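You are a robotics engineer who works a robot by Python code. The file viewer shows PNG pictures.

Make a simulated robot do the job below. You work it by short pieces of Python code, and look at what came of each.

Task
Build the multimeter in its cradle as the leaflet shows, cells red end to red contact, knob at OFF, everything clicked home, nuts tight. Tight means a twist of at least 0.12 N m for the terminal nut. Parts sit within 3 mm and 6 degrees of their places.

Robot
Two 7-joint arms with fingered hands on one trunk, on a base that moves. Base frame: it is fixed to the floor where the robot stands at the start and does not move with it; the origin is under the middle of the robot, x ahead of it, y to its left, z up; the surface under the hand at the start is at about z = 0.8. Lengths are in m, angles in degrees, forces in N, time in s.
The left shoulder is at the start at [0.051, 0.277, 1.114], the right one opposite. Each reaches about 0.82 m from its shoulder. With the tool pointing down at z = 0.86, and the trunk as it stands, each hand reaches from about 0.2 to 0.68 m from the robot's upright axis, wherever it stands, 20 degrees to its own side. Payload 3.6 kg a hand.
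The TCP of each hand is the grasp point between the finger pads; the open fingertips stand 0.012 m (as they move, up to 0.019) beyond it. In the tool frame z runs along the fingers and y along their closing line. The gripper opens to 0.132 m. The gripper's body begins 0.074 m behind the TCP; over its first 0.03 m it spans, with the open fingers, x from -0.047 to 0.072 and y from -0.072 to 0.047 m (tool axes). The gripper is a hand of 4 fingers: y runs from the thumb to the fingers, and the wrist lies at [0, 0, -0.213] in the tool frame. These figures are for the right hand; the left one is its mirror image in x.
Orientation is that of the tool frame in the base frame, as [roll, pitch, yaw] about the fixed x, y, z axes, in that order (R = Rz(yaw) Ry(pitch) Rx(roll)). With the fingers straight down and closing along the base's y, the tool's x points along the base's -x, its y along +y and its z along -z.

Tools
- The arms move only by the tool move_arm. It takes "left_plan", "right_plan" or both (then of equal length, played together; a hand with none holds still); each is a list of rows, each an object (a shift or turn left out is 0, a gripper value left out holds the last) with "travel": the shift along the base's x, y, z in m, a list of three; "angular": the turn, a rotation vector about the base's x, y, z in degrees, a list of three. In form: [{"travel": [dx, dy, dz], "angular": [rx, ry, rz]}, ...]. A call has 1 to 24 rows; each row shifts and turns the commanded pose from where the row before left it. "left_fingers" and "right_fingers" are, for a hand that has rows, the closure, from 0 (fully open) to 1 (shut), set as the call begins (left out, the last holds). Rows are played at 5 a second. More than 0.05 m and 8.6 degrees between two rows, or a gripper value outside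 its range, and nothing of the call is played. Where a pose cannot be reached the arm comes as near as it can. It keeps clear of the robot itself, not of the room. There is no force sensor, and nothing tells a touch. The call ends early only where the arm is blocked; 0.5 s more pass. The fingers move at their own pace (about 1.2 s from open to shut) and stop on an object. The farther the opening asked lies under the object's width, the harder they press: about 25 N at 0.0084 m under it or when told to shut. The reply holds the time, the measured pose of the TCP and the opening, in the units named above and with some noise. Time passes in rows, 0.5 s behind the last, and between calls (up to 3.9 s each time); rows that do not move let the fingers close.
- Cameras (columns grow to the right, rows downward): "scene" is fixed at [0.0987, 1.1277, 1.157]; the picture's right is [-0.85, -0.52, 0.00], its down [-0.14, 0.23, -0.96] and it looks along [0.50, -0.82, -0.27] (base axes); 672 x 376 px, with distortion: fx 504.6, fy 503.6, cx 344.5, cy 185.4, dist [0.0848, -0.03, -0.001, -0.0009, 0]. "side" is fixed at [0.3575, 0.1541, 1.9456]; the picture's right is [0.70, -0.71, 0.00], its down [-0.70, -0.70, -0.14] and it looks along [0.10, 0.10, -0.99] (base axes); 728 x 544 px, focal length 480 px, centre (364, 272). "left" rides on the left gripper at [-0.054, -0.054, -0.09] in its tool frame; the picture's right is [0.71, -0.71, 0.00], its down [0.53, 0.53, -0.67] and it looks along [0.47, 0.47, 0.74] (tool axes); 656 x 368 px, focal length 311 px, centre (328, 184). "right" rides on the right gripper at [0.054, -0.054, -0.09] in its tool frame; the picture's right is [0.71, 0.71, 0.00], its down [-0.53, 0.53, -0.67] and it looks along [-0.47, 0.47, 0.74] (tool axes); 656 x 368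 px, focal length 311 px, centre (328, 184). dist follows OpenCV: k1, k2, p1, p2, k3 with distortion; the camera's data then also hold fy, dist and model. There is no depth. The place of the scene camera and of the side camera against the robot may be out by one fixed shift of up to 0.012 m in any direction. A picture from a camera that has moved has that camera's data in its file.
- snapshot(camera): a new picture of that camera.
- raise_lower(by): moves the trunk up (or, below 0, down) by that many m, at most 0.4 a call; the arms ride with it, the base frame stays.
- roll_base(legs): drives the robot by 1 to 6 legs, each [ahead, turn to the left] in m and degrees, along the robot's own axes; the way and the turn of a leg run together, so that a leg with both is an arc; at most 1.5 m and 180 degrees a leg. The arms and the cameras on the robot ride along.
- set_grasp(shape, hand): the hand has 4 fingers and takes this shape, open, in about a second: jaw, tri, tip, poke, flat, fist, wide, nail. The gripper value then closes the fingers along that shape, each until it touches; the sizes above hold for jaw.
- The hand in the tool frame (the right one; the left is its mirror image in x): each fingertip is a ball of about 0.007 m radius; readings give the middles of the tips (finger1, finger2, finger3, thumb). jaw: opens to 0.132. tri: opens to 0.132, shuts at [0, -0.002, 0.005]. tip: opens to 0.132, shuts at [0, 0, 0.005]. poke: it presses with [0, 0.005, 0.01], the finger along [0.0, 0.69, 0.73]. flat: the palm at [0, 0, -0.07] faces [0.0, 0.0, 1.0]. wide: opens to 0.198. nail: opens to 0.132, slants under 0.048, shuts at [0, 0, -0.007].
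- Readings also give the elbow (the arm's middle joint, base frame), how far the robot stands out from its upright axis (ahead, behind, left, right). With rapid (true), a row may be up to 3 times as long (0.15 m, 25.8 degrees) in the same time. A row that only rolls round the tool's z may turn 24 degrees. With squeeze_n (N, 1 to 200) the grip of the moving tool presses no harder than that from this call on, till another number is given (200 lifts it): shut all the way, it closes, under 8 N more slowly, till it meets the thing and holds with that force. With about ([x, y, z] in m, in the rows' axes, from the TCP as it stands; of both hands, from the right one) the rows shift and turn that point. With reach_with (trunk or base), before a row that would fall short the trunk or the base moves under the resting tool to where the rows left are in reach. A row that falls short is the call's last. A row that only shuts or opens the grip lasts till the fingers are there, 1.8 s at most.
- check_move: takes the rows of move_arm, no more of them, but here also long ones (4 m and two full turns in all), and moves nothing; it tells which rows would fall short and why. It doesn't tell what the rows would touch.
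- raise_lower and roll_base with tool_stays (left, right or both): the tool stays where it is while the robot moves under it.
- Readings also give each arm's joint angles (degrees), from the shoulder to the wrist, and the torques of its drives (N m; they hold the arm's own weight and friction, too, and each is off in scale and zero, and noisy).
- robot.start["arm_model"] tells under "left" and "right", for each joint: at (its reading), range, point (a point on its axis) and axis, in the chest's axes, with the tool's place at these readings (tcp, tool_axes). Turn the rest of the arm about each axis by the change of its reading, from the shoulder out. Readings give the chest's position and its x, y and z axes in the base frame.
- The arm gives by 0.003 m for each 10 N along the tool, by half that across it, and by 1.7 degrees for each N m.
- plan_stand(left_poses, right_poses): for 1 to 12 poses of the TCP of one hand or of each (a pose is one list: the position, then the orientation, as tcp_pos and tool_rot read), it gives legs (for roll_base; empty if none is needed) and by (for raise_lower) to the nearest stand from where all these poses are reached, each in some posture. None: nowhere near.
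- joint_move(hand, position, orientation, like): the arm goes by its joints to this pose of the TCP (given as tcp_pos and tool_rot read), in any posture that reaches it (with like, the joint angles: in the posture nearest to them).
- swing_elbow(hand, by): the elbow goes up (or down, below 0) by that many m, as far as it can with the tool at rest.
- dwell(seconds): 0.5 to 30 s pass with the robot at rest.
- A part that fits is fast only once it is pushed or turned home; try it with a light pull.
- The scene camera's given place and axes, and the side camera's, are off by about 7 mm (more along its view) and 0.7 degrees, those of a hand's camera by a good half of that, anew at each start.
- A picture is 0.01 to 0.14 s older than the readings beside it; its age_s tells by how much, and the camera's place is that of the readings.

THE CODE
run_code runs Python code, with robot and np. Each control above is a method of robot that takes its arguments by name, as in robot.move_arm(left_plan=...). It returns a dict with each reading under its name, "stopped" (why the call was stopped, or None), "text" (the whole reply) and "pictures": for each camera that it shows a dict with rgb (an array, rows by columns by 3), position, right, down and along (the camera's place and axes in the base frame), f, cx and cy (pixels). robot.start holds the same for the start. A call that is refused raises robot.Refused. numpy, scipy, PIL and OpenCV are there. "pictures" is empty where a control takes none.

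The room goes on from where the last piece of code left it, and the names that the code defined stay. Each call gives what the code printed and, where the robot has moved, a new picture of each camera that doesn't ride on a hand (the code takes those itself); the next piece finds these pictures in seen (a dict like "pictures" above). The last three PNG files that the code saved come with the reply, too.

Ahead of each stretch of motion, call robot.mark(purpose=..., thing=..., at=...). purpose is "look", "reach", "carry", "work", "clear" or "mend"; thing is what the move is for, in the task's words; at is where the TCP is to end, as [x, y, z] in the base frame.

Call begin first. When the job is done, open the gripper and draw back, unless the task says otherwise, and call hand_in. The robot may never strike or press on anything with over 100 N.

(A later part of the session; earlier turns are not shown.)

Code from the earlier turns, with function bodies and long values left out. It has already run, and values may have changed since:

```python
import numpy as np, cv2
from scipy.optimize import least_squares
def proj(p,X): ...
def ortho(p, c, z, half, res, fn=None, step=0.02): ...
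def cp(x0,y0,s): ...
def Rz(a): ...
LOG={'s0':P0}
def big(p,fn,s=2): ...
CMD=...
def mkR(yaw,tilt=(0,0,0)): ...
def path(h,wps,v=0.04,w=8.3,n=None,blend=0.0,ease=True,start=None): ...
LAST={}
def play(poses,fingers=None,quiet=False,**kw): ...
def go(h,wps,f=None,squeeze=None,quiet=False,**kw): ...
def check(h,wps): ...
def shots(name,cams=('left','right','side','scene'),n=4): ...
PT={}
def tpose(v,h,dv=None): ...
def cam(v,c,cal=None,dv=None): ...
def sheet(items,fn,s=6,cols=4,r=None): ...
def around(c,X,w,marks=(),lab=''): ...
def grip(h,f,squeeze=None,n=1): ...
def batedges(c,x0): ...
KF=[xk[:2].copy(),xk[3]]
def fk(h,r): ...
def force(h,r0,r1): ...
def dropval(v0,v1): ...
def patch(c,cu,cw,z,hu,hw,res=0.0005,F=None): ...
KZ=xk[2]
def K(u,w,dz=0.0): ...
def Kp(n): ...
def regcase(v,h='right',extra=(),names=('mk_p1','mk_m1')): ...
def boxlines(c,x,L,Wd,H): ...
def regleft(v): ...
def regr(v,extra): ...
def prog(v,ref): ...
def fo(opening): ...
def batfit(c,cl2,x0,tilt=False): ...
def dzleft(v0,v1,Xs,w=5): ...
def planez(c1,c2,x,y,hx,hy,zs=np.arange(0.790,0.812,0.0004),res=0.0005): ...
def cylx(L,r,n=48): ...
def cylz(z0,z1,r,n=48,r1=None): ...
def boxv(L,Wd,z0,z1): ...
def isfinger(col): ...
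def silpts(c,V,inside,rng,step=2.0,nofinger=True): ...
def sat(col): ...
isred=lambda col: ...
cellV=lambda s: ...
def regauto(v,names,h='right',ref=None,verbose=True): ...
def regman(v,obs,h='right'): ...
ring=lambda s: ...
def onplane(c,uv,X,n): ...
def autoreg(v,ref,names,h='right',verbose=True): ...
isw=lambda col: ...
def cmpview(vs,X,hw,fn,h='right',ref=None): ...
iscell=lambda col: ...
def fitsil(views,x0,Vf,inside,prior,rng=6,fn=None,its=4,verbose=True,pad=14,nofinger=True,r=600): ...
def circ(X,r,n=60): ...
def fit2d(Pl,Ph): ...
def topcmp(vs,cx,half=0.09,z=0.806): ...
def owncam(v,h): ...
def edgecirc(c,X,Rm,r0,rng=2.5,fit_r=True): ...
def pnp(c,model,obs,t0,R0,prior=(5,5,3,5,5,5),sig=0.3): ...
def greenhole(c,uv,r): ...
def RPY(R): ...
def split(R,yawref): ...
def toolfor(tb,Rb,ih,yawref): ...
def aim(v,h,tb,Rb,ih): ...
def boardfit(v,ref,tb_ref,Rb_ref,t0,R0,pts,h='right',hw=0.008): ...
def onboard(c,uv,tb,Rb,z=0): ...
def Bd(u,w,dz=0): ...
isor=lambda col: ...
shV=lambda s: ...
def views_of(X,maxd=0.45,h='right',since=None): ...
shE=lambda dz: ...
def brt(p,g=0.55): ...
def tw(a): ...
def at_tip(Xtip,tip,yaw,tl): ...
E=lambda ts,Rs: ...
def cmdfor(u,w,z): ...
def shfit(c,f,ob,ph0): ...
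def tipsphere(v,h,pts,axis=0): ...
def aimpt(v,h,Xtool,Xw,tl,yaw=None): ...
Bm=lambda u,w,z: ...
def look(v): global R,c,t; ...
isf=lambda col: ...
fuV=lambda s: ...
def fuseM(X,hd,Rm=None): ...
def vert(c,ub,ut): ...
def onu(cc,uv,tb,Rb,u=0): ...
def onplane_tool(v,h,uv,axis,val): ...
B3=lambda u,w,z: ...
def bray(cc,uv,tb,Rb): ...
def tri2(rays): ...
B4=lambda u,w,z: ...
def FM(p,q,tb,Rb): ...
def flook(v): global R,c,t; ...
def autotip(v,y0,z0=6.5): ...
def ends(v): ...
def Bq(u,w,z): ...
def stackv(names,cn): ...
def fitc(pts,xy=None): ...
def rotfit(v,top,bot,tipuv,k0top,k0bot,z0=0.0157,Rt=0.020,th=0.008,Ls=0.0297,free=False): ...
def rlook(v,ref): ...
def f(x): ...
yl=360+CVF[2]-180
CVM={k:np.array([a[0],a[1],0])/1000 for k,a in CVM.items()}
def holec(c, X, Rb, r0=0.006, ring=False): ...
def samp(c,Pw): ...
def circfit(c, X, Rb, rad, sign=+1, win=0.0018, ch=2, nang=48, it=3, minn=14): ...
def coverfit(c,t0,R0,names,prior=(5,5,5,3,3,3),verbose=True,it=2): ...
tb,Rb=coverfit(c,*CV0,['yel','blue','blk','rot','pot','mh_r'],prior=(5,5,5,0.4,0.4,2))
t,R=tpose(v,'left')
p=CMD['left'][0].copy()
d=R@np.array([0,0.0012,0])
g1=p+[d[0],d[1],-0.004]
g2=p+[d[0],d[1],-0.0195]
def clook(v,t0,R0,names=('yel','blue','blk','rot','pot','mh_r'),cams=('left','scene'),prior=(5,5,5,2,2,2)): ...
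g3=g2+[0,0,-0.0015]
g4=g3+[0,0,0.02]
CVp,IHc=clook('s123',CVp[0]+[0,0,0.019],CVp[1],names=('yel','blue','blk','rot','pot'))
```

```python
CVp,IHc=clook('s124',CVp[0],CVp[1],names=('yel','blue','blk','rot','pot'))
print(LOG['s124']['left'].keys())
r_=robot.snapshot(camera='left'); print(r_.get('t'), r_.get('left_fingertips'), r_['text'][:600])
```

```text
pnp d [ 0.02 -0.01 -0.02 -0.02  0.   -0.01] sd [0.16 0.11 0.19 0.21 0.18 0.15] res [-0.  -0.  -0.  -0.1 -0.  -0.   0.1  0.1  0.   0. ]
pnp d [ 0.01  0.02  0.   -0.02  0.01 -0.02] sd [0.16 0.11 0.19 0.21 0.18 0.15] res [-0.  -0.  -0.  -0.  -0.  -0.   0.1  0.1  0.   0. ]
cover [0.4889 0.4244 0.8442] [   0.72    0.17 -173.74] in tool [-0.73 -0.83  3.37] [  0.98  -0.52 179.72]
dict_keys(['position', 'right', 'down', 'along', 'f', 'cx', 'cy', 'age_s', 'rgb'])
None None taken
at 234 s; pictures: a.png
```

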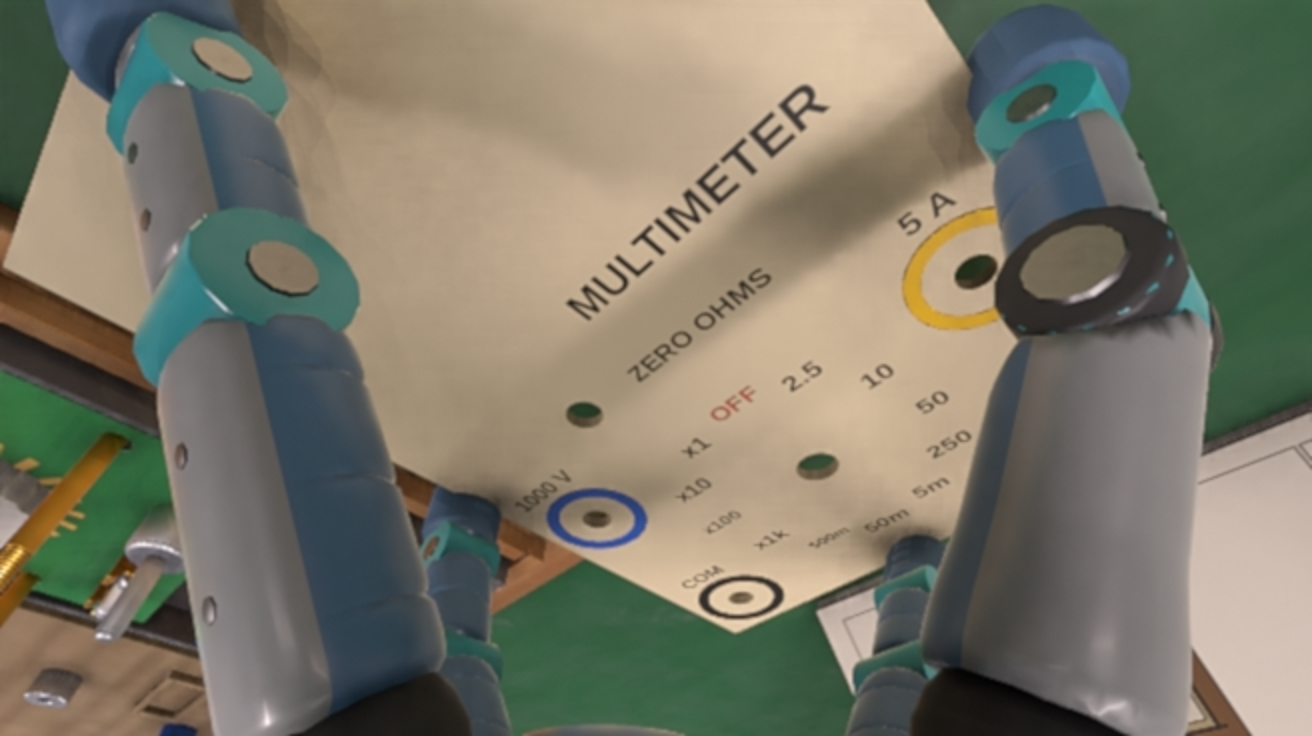

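```python
w1=[(np.array([0.486,0.412,0.880]),yl-100)]
w2=[(np.array([0.483,0.385,0.912]),yl-135),(np.array([KF[0][0],KF[0][1]+0.01,0.914]),yl-180),(np.array([KF[0][0],KF[0][1],0.905]),yl-180)]
print(check('left',w1+w2))
go('left',w1)
t,R=CMD['left'][0],CMD['left'][1]
CVp,IHc=clook('s125',t+R@IHc[0]+[0,0,0.002],R@IHc[1],names=('yel','blue','blk','rot','pot'))
print(LAST['r']['left_fingertips'])
```

```text
every row is in reach
t 237.2 left cmd [0.486 0.412 0.88 ] 266.2 read-cmd mm [ 0.1 -0.5 -0.1] rot [-179.8, 0.1, -93.8] open 0.1257 q [75.2, 37.5, -71.5, 95.9, -99.3, 87.3, 52.5]
pnp d [-0.57 -0.22 -2.91 -1.4  -0.28  0.1 ] sd [0.14 0.18 0.22 0.26 0.26 0.19] res [ 0.2  0.4  0.   0.6  0.5  0.1 -0.9 -1.3 -0.1 -0.3]
pnp d [-0.65 -0.37 -2.84 -0.07 -0.32 -0.02] sd [0.12 0.16 0.19 0.2  0.2  0.15] res [ 0.  -0.1  0.  -0.  -0.1 -0.1 -0.   0.2  0.   0. ]
cover [0.4862 0.4123 0.8758] [ 0.65  0.56 86.45] in tool [-0.53 -0.71  3.53] [  0.86  -0.58 179.72]
[[-0.0878, 0.0004, -0.0032], [-0.0005, 0.0675, 0.0061], [0.0889, -0.0006, -0.0041], [-0.0003, -0.0699, 0.006]]
at 237 s; pictures: scene, side, a.png
```

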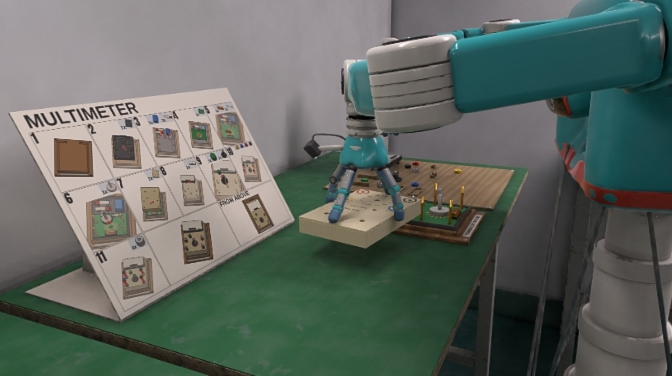

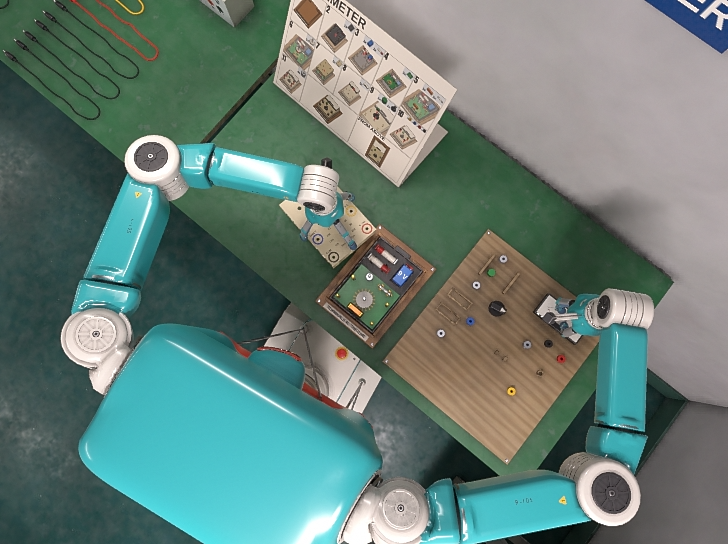

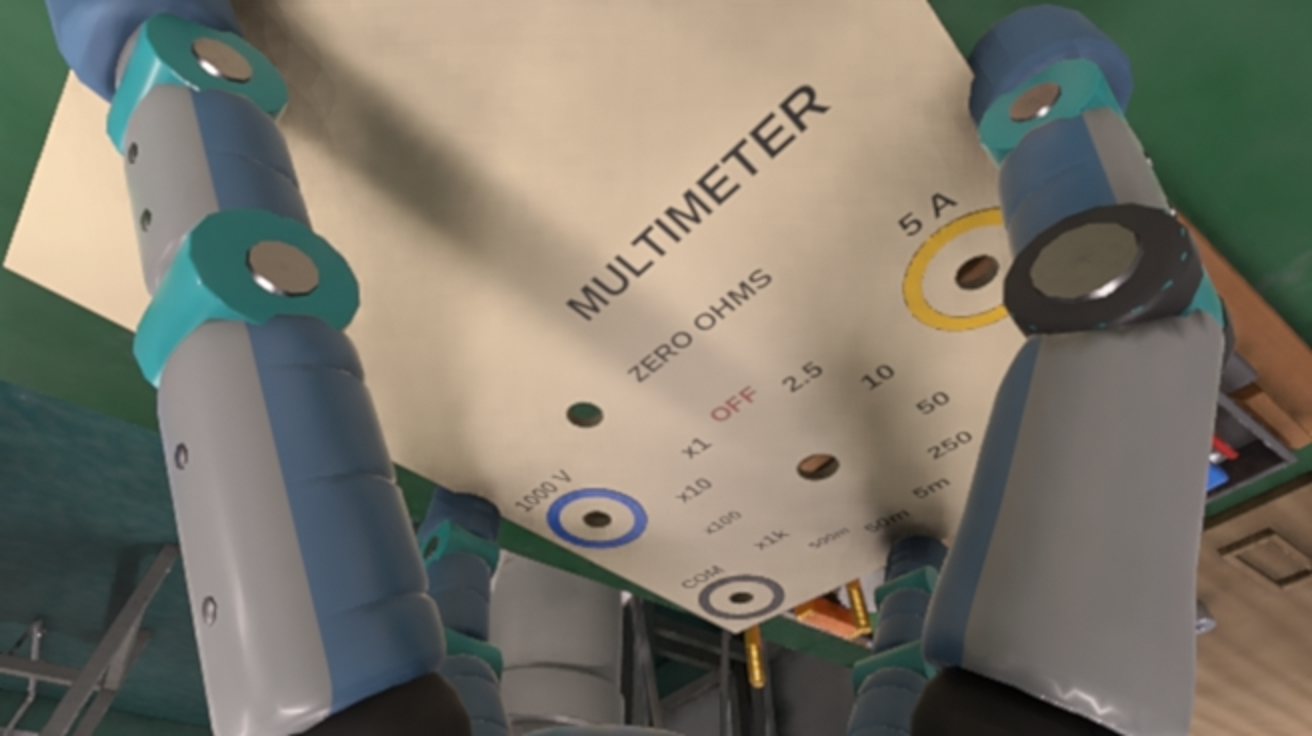

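```python
yk=180+KF[1]+0.3
w2=[(np.array([0.482,0.378,0.914]),yl-132),(np.array([KF[0][0]+0.001,KF[0][1]+0.012,0.914]),yk+2),(np.array([KF[0][0],KF[0][1]+0.001,0.908]),yk),(np.array([KF[0][0],KF[0][1]+0.001,0.886]),yk)]
ps=path('left',w2,blend=0.0); 
for x in ps: print(np.round(x[0],4),round(x[2],1))
```

```text
[0.4855 0.4081 0.8839] 262.5
[0.4845 0.3995 0.8925] 254.4
[0.4835 0.3908 0.9012] 246.3
[0.4825 0.3822 0.9098] 238.2
[0.4802 0.3655 0.914 ] 230.0
[0.4768 0.341  0.914 ] 221.9
[0.4734 0.3166 0.914 ] 213.8
[0.4699 0.2921 0.914 ] 205.7
[0.4665 0.2676 0.914 ] 197.5
[0.4631 0.2432 0.914 ] 189.4
[0.4617 0.2293 0.8977] 186.4
[0.4617 0.2293 0.886 ] 186.4
at 237 s; pictures: none, as the robot has not moved
```

```python
e1=np.array([KF[0][0],KF[0][1]+0.001,0.910])
ps=path('left',[(np.array([0.482,0.378,0.914]),yl-132),(e1+[0.0005,0.006,0.004],yk+1.5),(e1,yk)])
ps+=path('left',[(e1+[0,0,-0.024],yk)],n=3,start=[e1,mkR(yk),yk])
print([np.round(x[0],3) for x in ps[-6:]])
play({'left':ps})
t,R=CMD['left'][0],CMD['left'][1]
CVp,IHc=clook('s126',t+R@IHc[0],R@IHc[1],names=('yel','blue','blk','rot','pot'),cams=('left','scene','side'))
print(LAST['r']['left_fingertips'])
```

```text
[array([0.465, 0.254, 0.914]), array([0.463, 0.238, 0.914]), array([0.462, 0.229, 0.91 ]), array([0.462, 0.229, 0.904]), array([0.462, 0.229, 0.892]), array([0.462, 0.229, 0.886])]
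t 240.5 left cmd [0.4617 0.2293 0.886 ] 186.4 read-cmd mm [-0.2  0.5  1.8] rot [-179.8, 0.0, -173.3] open 0.1257 q [85.2, 12.3, -76.2, 86.6, -97.5, 86.6, -9.0]
pnp d [-0.51 -0.03  0.85 -0.18 -0.    0.3 ] sd [0.17 0.11 0.19 0.21 0.18 0.15] res [-0.  -0.1  0.  -0.1 -0.1 -0.   0.   0.1  0.   0.1]
pnp d [-0.49 -0.05  0.89 -0.19 -0.02  0.29] sd [0.17 0.11 0.19 0.21 0.18 0.15] res [-0.  -0.1  0.  -0.1 -0.1 -0.   0.   0.1  0.   0.1]
cover [0.4618 0.2286 0.8834] [0.67 0.58 7.01] in tool [-0.77 -0.9   3.42] [  0.83  -0.58 179.7 ]
[[-0.0878, 0.0004, -0.0032], [-0.0005, 0.0675, 0.0061], [0.0889, -0.0006, -0.0041], [-0.0003, -0.0699, 0.006]]
at 241 s; pictures: scene, side, a.png
```

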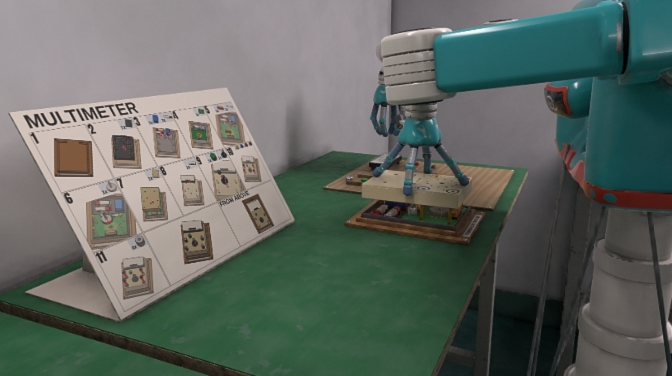

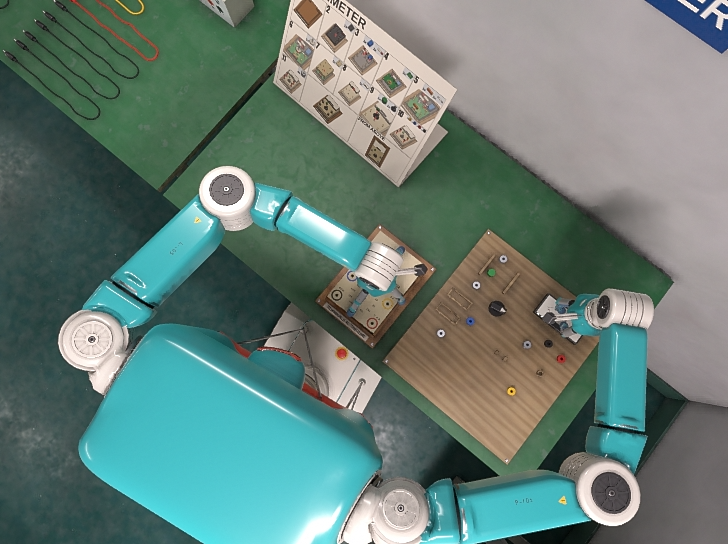

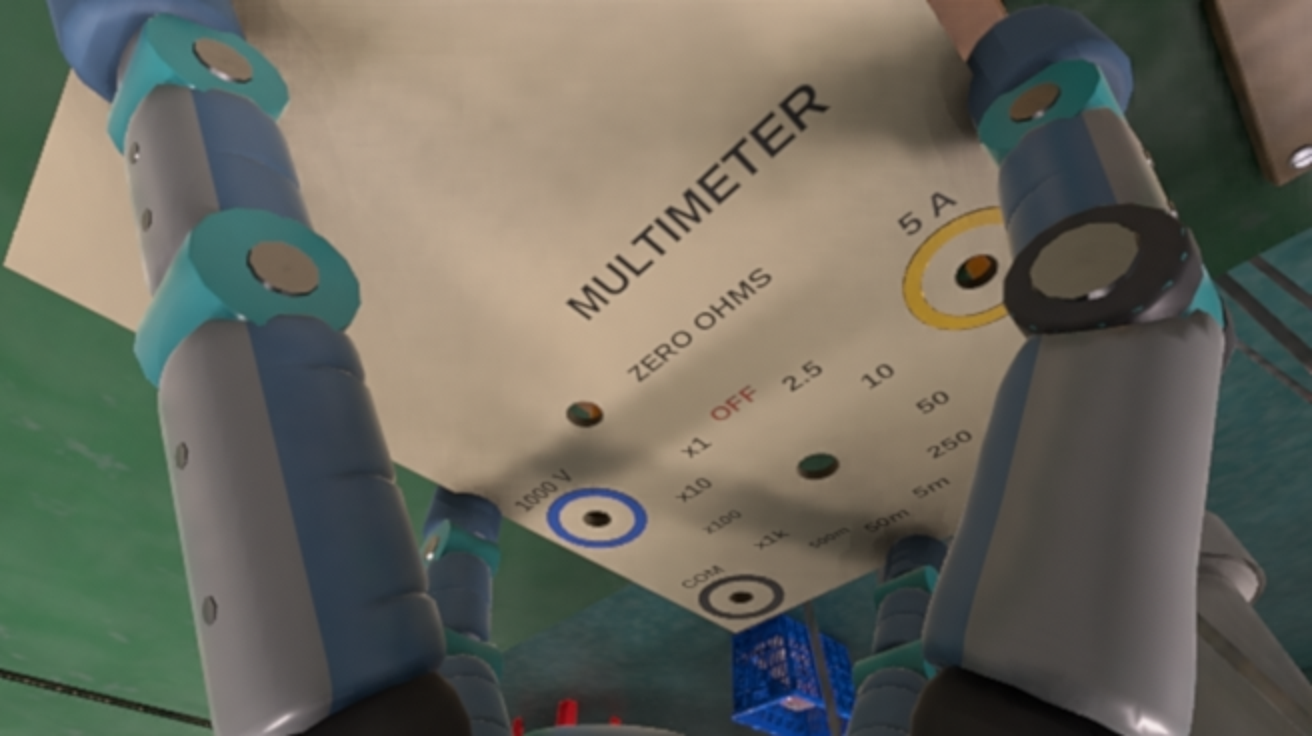

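```python
regman('s106',{'cr_nr':(36,122),'colY':(198,724)})
items=[]
for vn,nm in [('s113','post_fl'),('s114','post_fl'),('s114','post_nl'),('s116','post_nl'),('s116','post_fl'),('s114','post_fr'),('s105','post_nr'),('s106','post_nr')]:
    u_,w_={'post_fl':(-25,50),'post_fr':(-25,-50),'post_nl':(-80,50),'post_nr':(-80,-50)}[nm]
    X=np.r_[KF[0]+Rz(KF[1])[:2,:2]@np.array([u_,w_])/1000,KZ+0.0468]
    items.append(around(cam(vn,'right'),X,18,marks=[X]+[X+0.0022*np.array([np.cos(a),np.sin(a),0]) for a in np.arange(8)*np.pi/4],lab=vn+nm))
sheet(items,'a.png',s=10,cols=4)
cs_=cam('s126','side')
ortho(cs_,(0.44,0.228),0.8834,0.11,0.00025,'b.png')
```

```text
view s106 right [-0.37 -0.08  0.45 -0.09 -0.02 -0.07] res [ 0.1 -0.1 -0.4  0.2]
at 241 s; pictures: a.png, b.png
```

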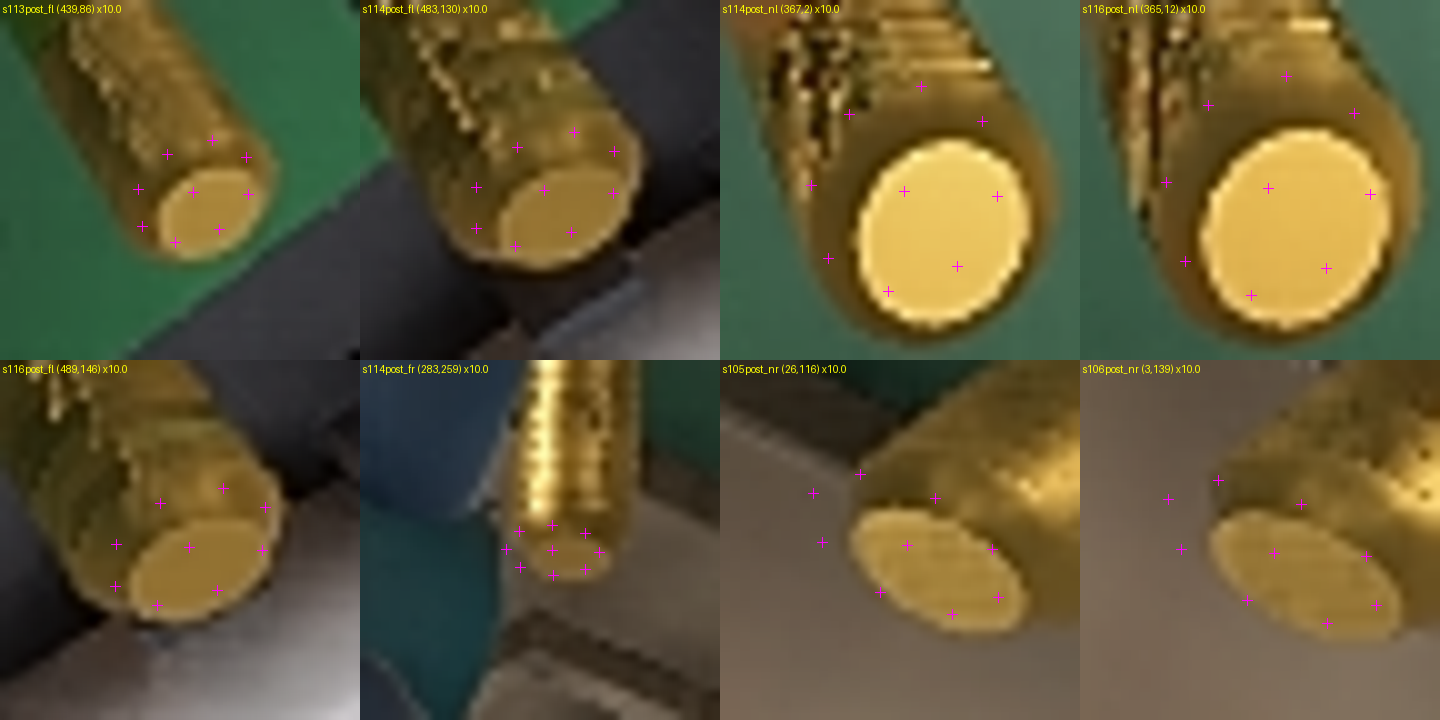

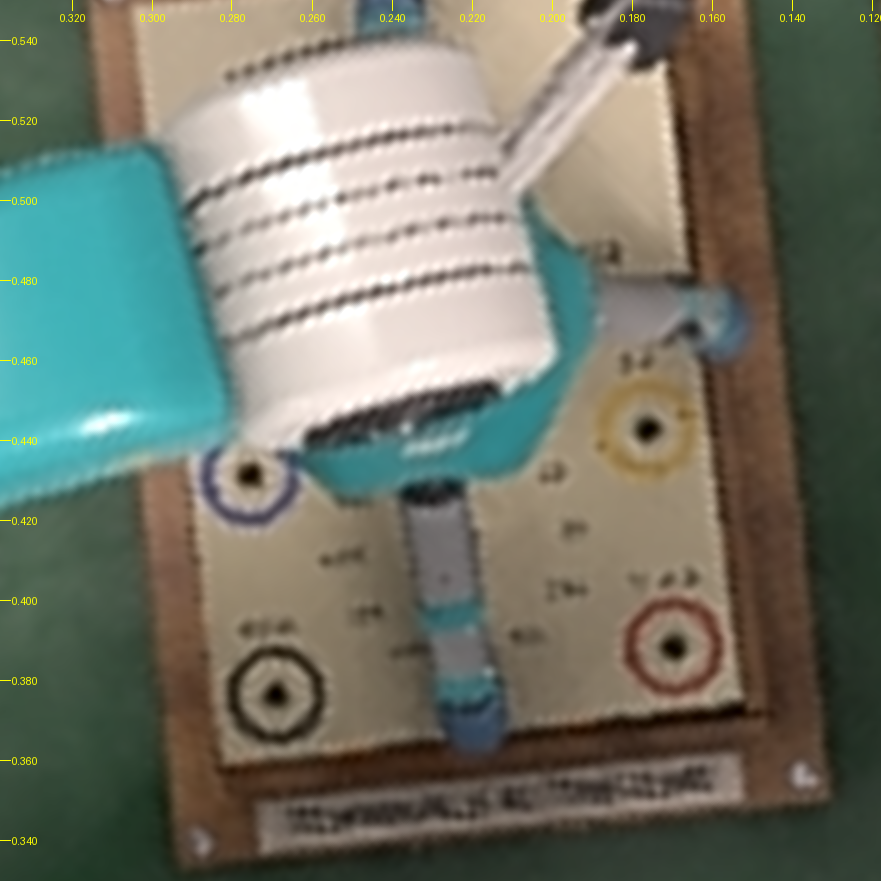

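```python
PO={'post_fl':(-25,50),'post_fr':(-25,-50),'post_nl':(-80,50),'post_nr':(-80,-50)}
ob=[('s113','post_fl',cp(439,86,10)(210,215)),('s114','post_fl',cp(483,130,10)(206,218)),('s114','post_nl',cp(367,2,10)(224,232)),('s116','post_nl',cp(365,12,10)(216,228)),('s116','post_fl',cp(489,146,10)(205,210)),('s114','post_fr',cp(283,259,10)(208,202)),('s105','post_nr',cp(26,116,10)(219,211)),('s106','post_nr',cp(3,139,10)(226,216))]
def postX(x,nm):
    return np.r_[x[:2]+Rz(x[2])[:2,:2]@np.array(PO[nm])/1000,x[3]]
def f(x):
    out=[]
    for vn,nm,uv in ob:
        c=cam(vn,'right'); X=postX(x,nm); dist=(X-c['position'])@c['along']
        out+=list((proj(c,X)-uv)*dist/c['f']*1000)
    return np.array(out)
r_=least_squares(f,[*KF[0],KF[1],KZ+0.0468],x_scale=[1e-3,1e-3,1,1e-3]); print(r_.x,np.round(r_.fun,2))
KF2=r_.x
for nm in PO: print(nm,np.round(postX(KF2,nm),4))
cs_=cam('s126','side')
ts,Rs=coverfit(cs_,CVp[0],CVp[1],['yel','blue','blk','red'],prior=(5,5,0.5,0.2,0.2,3),verbose=True,it=3)
print(ts,RPY(Rs))
for k in ['blue','yel','blk','red']: print(k,np.round(ts+Rs@CVM[k],4),np.round(CVp[0]+CVp[1]@CVM[k],4))
for k in ['cr_nr','cr_nl','cr_fr','cr_fl']:
    pass
c20=cam('s120','side')
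sheet([around(c20,postX(KF2,nm),7,marks=[postX(KF2,nm),postX(KF2,nm)-[0,0,0.049]],lab=nm) for nm in PO]+[around(cs_,PT[k],7,marks=[PT[k]],lab=k) for k in ['cr_nr','cr_nl','cr_fr','cr_fl']]+[around(cs_,ts+Rs@CVM[k],7,marks=[ts+Rs@CVM[k]],lab=k) for k in ['blue','yel','blk','red']],'a.png',s=22,cols=4)
```

```text
[0.4627 0.2283 6.0324 0.8697] [-0.02 -0.04 -0.11 -0.06 -0.15 -0.11  0.18 -0.01  0.1   0.13 -0.1   0.06  0.01 -0.03  0.08  0.06]
post_fl [0.4326 0.2754 0.8697]
post_fr [0.4431 0.1759 0.8697]
post_nl [0.3779 0.2696 0.8697]
post_nr [0.3884 0.1702 0.8697]
pnp d [-0.    0.21  0.02  0.    0.   -0.06] sd [0.34 0.45 0.5  0.2  0.2  0.33] res [-0.1 -0.   0.   0.   0.1 -0.   0.  -0. ]
pnp d [-0.07  0.24  0.01  0.    0.   -0.09] sd [0.39 0.59 0.5  0.2  0.2  0.4 ] res [-0.   0.   0.1 -0.  -0.  -0. ]
  blue [(np.float64(25.1), 0.29, 32), (np.float64(17.4), 0.15, 40)]
  blk [(np.float64(24.7), 0.24, 48), (np.float64(18.1), 0.27, 48)]
  red [(np.float64(24.7), 0.37, 48), (np.float64(18.3), 0.26, 48)]
pnp d [-0.14  0.3   0.    0.    0.   -0.04] sd [0.39 0.59 0.5  0.2  0.2  0.4 ] res [-0.  0.  0.  0. -0. -0.]
[0.4617 0.2289 0.8834] [0.67 0.58 6.97]
blue [0.4308 0.2755 0.8842] [0.4309 0.2752 0.8842]
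yel [0.4429 0.1763 0.883 ] [0.4431 0.176  0.883 ]
blk [0.3762 0.2688 0.8848] [0.3763 0.2685 0.8848]
red [0.3883 0.1696 0.8836] [0.3885 0.1692 0.8836]
at 241 s; pictures: a.png
```

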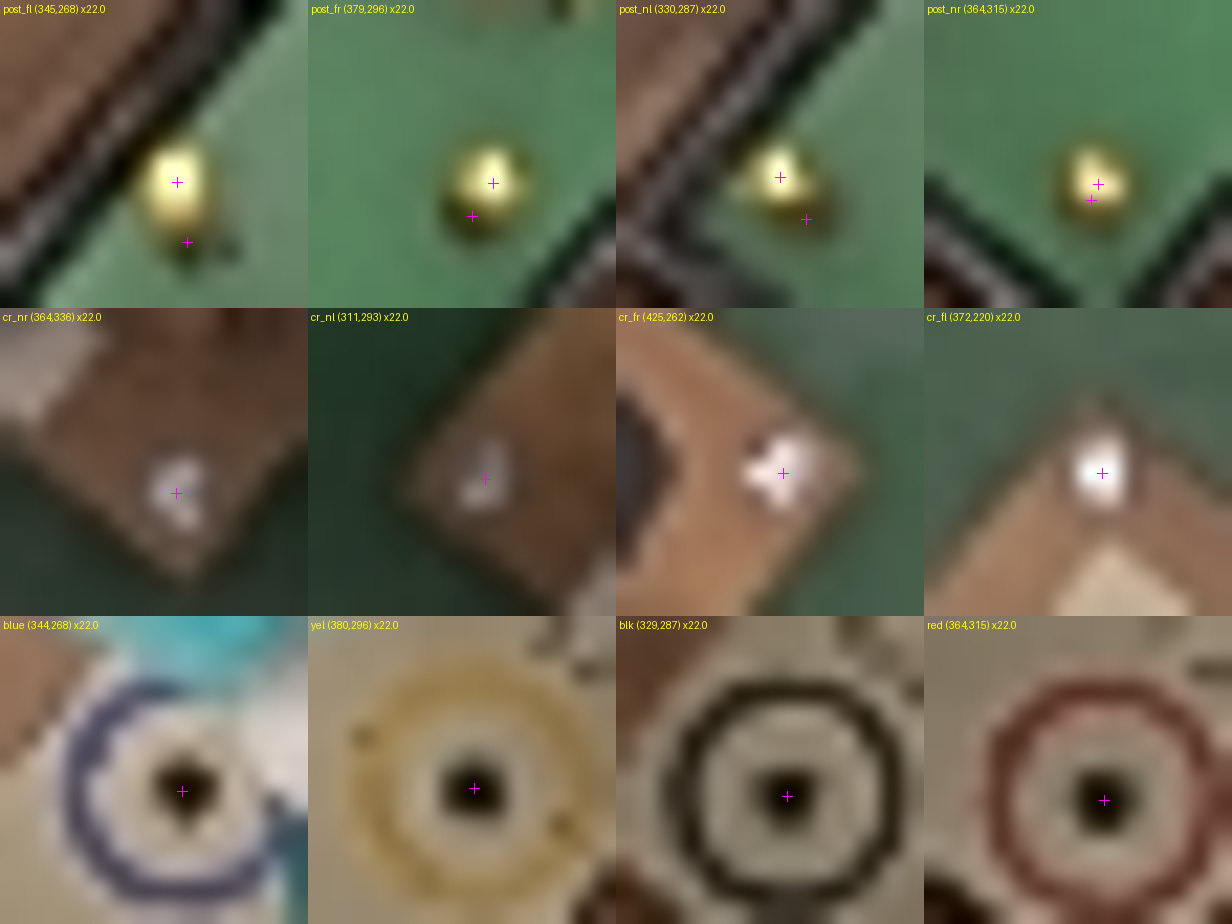

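```python
KT=np.array([KF2[0],KF2[1],0.8752]); KR=Rz(KF2[2])
a_=aim('s126','left',KT,KR,IHc); print(a_)
```

```text
(array([0.4625, 0.229 , 0.8778]), np.float64(185.47411942181475), (np.float64(-0.6040782514308667), np.float64(-0.6473778658123899)))
at 241 s; pictures: none, as the robot has not moved
```

```python
r0=LAST['r']
go('left',[(a_[0],a_[1],a_[2])],n=3)
def cov2(v,t0,R0):
    (tb,Rb),ih=clook(v,t0,R0,names=('yel','blue','blk','rot','pot'),cams=('left','scene','side'))
    ts,Rs=coverfit(cam(v,'side'),tb,Rb,['yel','blue','blk','red'],prior=(5,5,0.5,0.2,0.2,3),verbose=False,it=2)
    for k,nm in [('blue','post_fl'),('yel','post_fr'),('blk','post_nl'),('red','post_nr')]:
        print(k,'hole-post  left cam',np.round((tb+Rb@CVM[k]-postX(KF2,nm))*1000,1),' side',np.round((ts+Rs@CVM[k]-postX(KF2,nm))*1000,1))
    return (tb,Rb),ih,(ts,Rs)
CVp,IHc,CVs=cov2('s127',KT,KR)
print('F',force('left',r0,LAST['r'])[:2])
```

```text
t 242.1 left cmd [0.4625 0.229  0.8778] 185.5 read-cmd mm [ 0.3 -0.9 -0.7] rot [-179.4, 0.7, -174.6] open 0.1257 q [84.4, 12.3, -76.9, 86.9, -98.8, 85.2, -10.1]
pnp d [ 0.67 -0.83 -1.    0.25 -0.1  -0.37] sd [0.16 0.11 0.19 0.21 0.19 0.15] res [-0.1 -0.1  0.  -0.1 -0.1 -0.1  0.2  0.2 -0.   0. ]
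pnp d [ 0.69 -0.83 -0.98  0.24 -0.11 -0.35] sd [0.16 0.11 0.19 0.21 0.19 0.15] res [-0.1 -0.1  0.  -0.1 -0.1 -0.1  0.2  0.2 -0.   0. ]
cover [0.4634 0.2275 0.8742] [ 0.23 -0.13  5.68] in tool [-0.71 -0.87  3.51] [  0.87  -0.57 179.73]
pnp d [-0.54  1.12 -0.01 -0.   -0.    0.07] sd [0.34 0.46 0.5  0.2  0.2  0.34] res [ 0.   0.1 -0.  -0.  -0.1 -0.   0.  -0.1]
pnp d [-0.64  0.77 -0.   -0.   -0.   -0.08] sd [0.39 0.59 0.5  0.2  0.2  0.41] res [ 0. -0. -0.  0.  0.  0.]
blue hole-post  left cam [ 1.  -0.6  4.7]  side [0.4 0.2 4.7]
yel hole-post  left cam [ 0.4 -0.7  4.3]  side [-0.4  0.1  4.3]
blk hole-post  left cam [ 0.9 -0.3  4.5]  side [0.4 0.6 4.5]
red hole-post  left cam [ 0.3 -0.4  4.2]  side [-0.4  0.5  4.2]
F (np.float64(-1.5), array([ 0.6,  0.1, -1.8]))
at 242 s; pictures: scene, side, a.png
```

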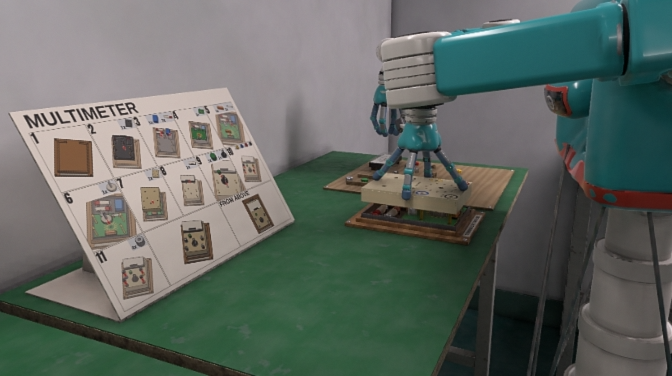

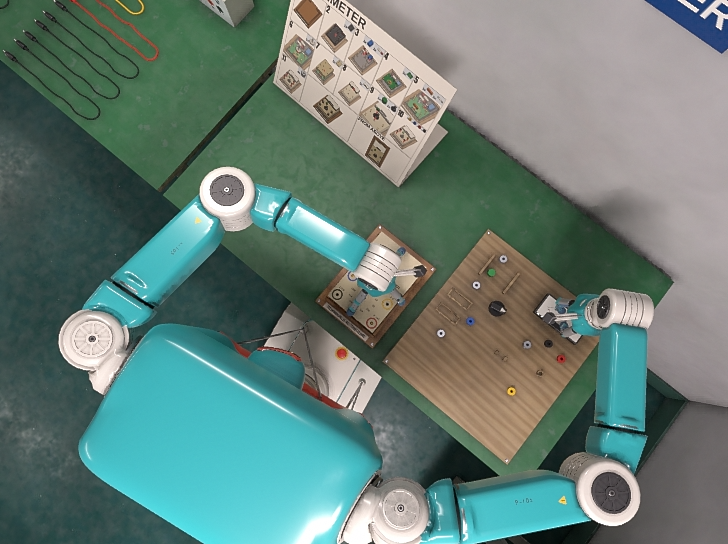

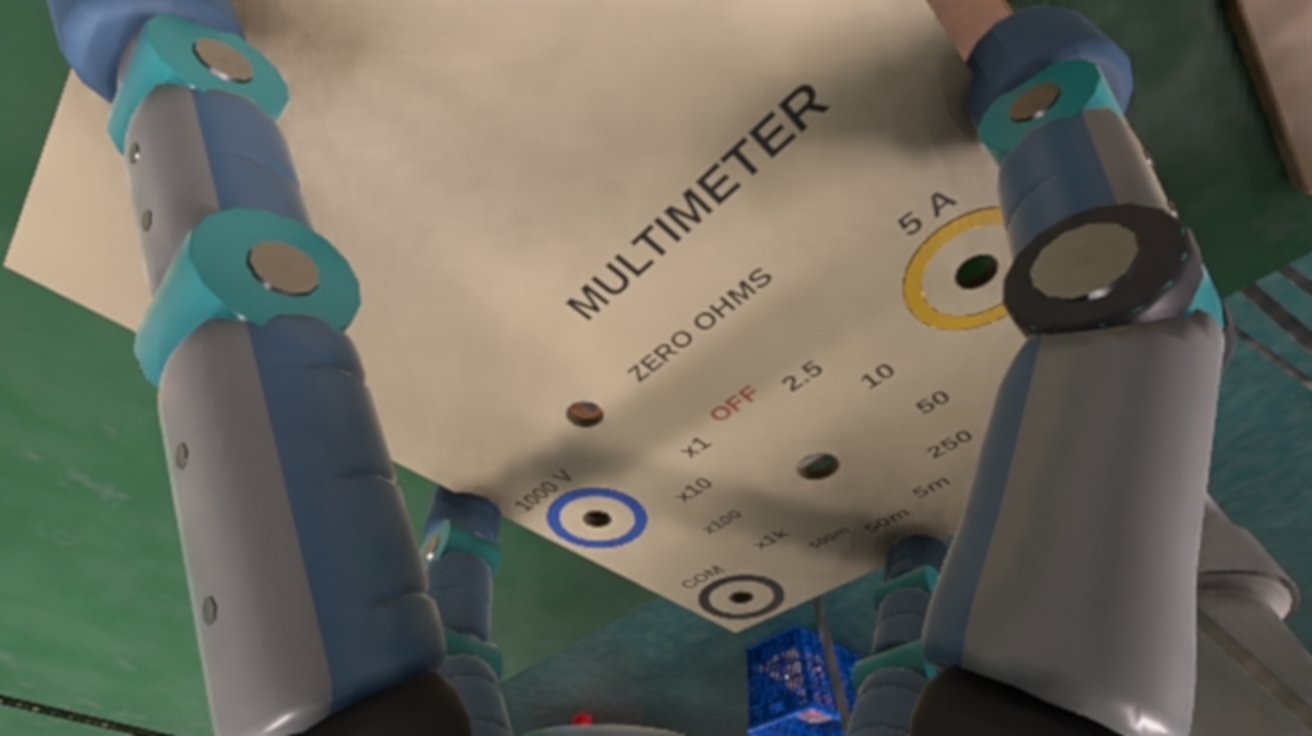

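```python
r0=LAST['r']
pc=a_[0]+[-0.0002,-0.0001,-0.008]; yc=a_[1]+0.25; tc=a_[2]
go('left',[(pc,yc,tc)],n=4)
CVp,IHc,CVs=cov2('s128',CVp[0]+[0,0,-0.008],CVp[1])
print('F',force('left',r0,LAST['r'])[:2])
```

```text
t 243.2 left cmd [0.4623 0.2289 0.8698] 185.7 read-cmd mm [-0.7  0.5  0.8] rot [-179.3, 0.7, -174.5] open 0.1257 q [83.8, 12.1, -77.6, 86.8, -99.5, 84.5, -10.0]
pnp d [-0.85  0.74  0.54 -0.06 -0.06  0.19] sd [0.16 0.11 0.19 0.21 0.18 0.14] res [-0.  -0.1  0.  -0.  -0.1 -0.1 -0.   0.2  0.   0. ]
pnp d [-0.83  0.75  0.56 -0.09 -0.05  0.21] sd [0.16 0.11 0.19 0.21 0.19 0.14] res [ 0.  -0.1  0.1 -0.  -0.  -0.1 -0.1  0.2  0.   0. ]
cover [0.4625 0.2282 0.8668] [ 0.13 -0.18  5.89] in tool [-0.82 -0.9   3.46] [  0.86  -0.54 179.66]
pnp d [-0.27  0.25  0.   -0.    0.   -0.14] sd [0.34 0.46 0.5  0.2  0.2  0.34] res [-0.   0.  -0.1  0.   0.1 -0.   0.   0. ]
pnp d [-0.29  0.3   0.   -0.    0.   -0.13] sd [0.4  0.6  0.5  0.2  0.2  0.41] res [-0.1  0.   0.1 -0.1  0.   0. ]
blue hole-post  left cam [-0.  -0.  -2.9]  side [-0.2  0.4 -2.9]
yel hole-post  left cam [-0.3 -0.  -3.1]  side [-0.7  0.3 -3.1]
blk hole-post  left cam [-0.   0.1 -3. ]  side [-0.2  0.6 -3. ]
red hole-post  left cam [-0.3  0.1 -3.3]  side [-0.7  0.6 -3.3]
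F (np.float64(1.6), array([ 1.5, -1.8,  0.3]))
at 243 s; pictures: scene, side, a.png
```

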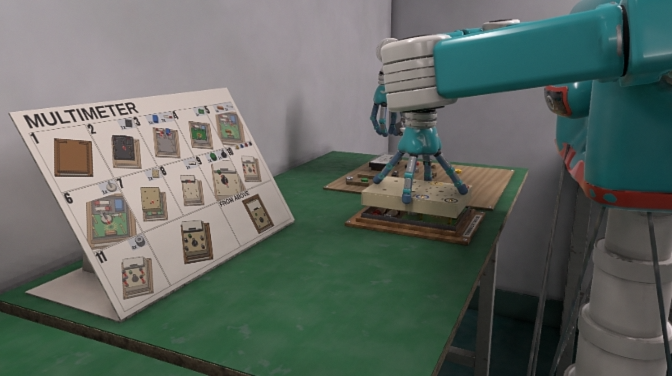

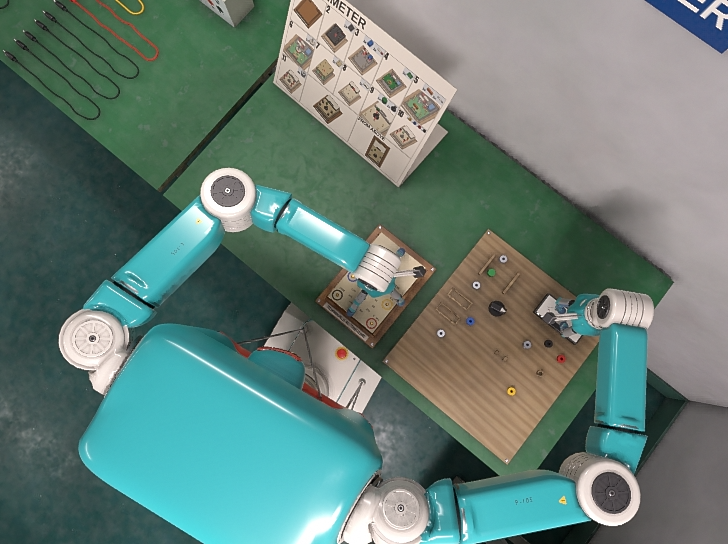

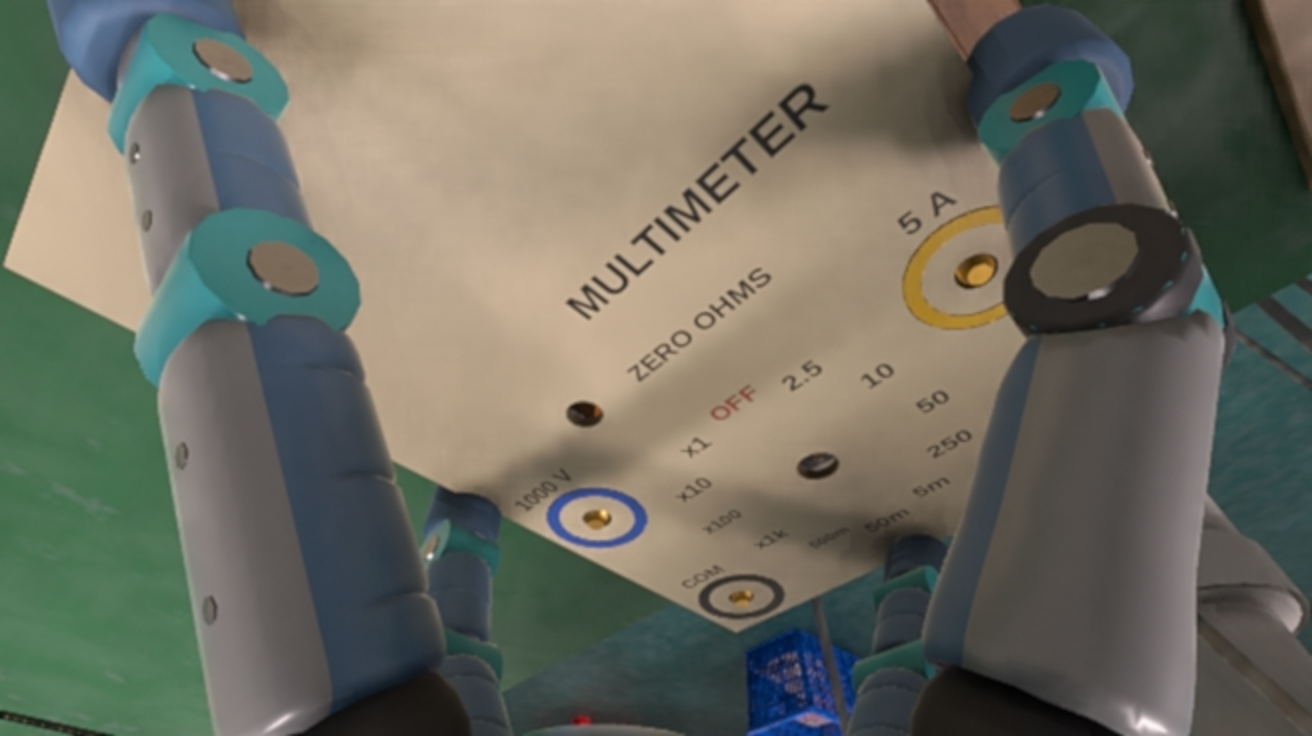

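```python
r0=LAST['r']
pc=pc+[0,0,-0.012]
go('left',[(pc,yc,tc)],n=5)
CVp,IHc=clook('s129',CVp[0]+[0,0,-0.012],CVp[1],names=('yel','blue','blk'),cams=('left','scene','side'),prior=(1,1,3,0.5,0.5,0.5))
print('F',force('left',r0,LAST['r'])[:2])
sheet([around(cam('s129','scene'),CVp[0]-[0,0,0.02],70)],'b.png',s=8,cols=1)
```

```text
t 244.5 left cmd [0.4623 0.2289 0.8578] 185.7 read-cmd mm [0.1 0.6 1.4] rot [-179.3, 0.7, -174.6] open 0.1257 q [82.8, 11.7, -78.5, 85.8, -100.3, 83.5, -10.6]
pnp d [ 0.31  0.41  0.73  0.01  0.09 -0.11] sd [0.29 0.14 0.33 0.28 0.23 0.2 ] res [ 0. -0.  0.  0. -0. -0.]
pnp d [ 0.3   0.43  0.72 -0.    0.09 -0.1 ] sd [0.29 0.14 0.33 0.28 0.23 0.2 ] res [ 0. -0.  0.  0. -0. -0.]
cover [0.4628 0.2286 0.8555] [ 0.14 -0.08  5.79] in tool [-0.71 -0.96  3.47] [  0.84  -0.56 179.64]
F (np.float64(0.9), array([-2.4,  1.5,  2.5]))
at 244 s; pictures: scene, side, a.png, b.png
```

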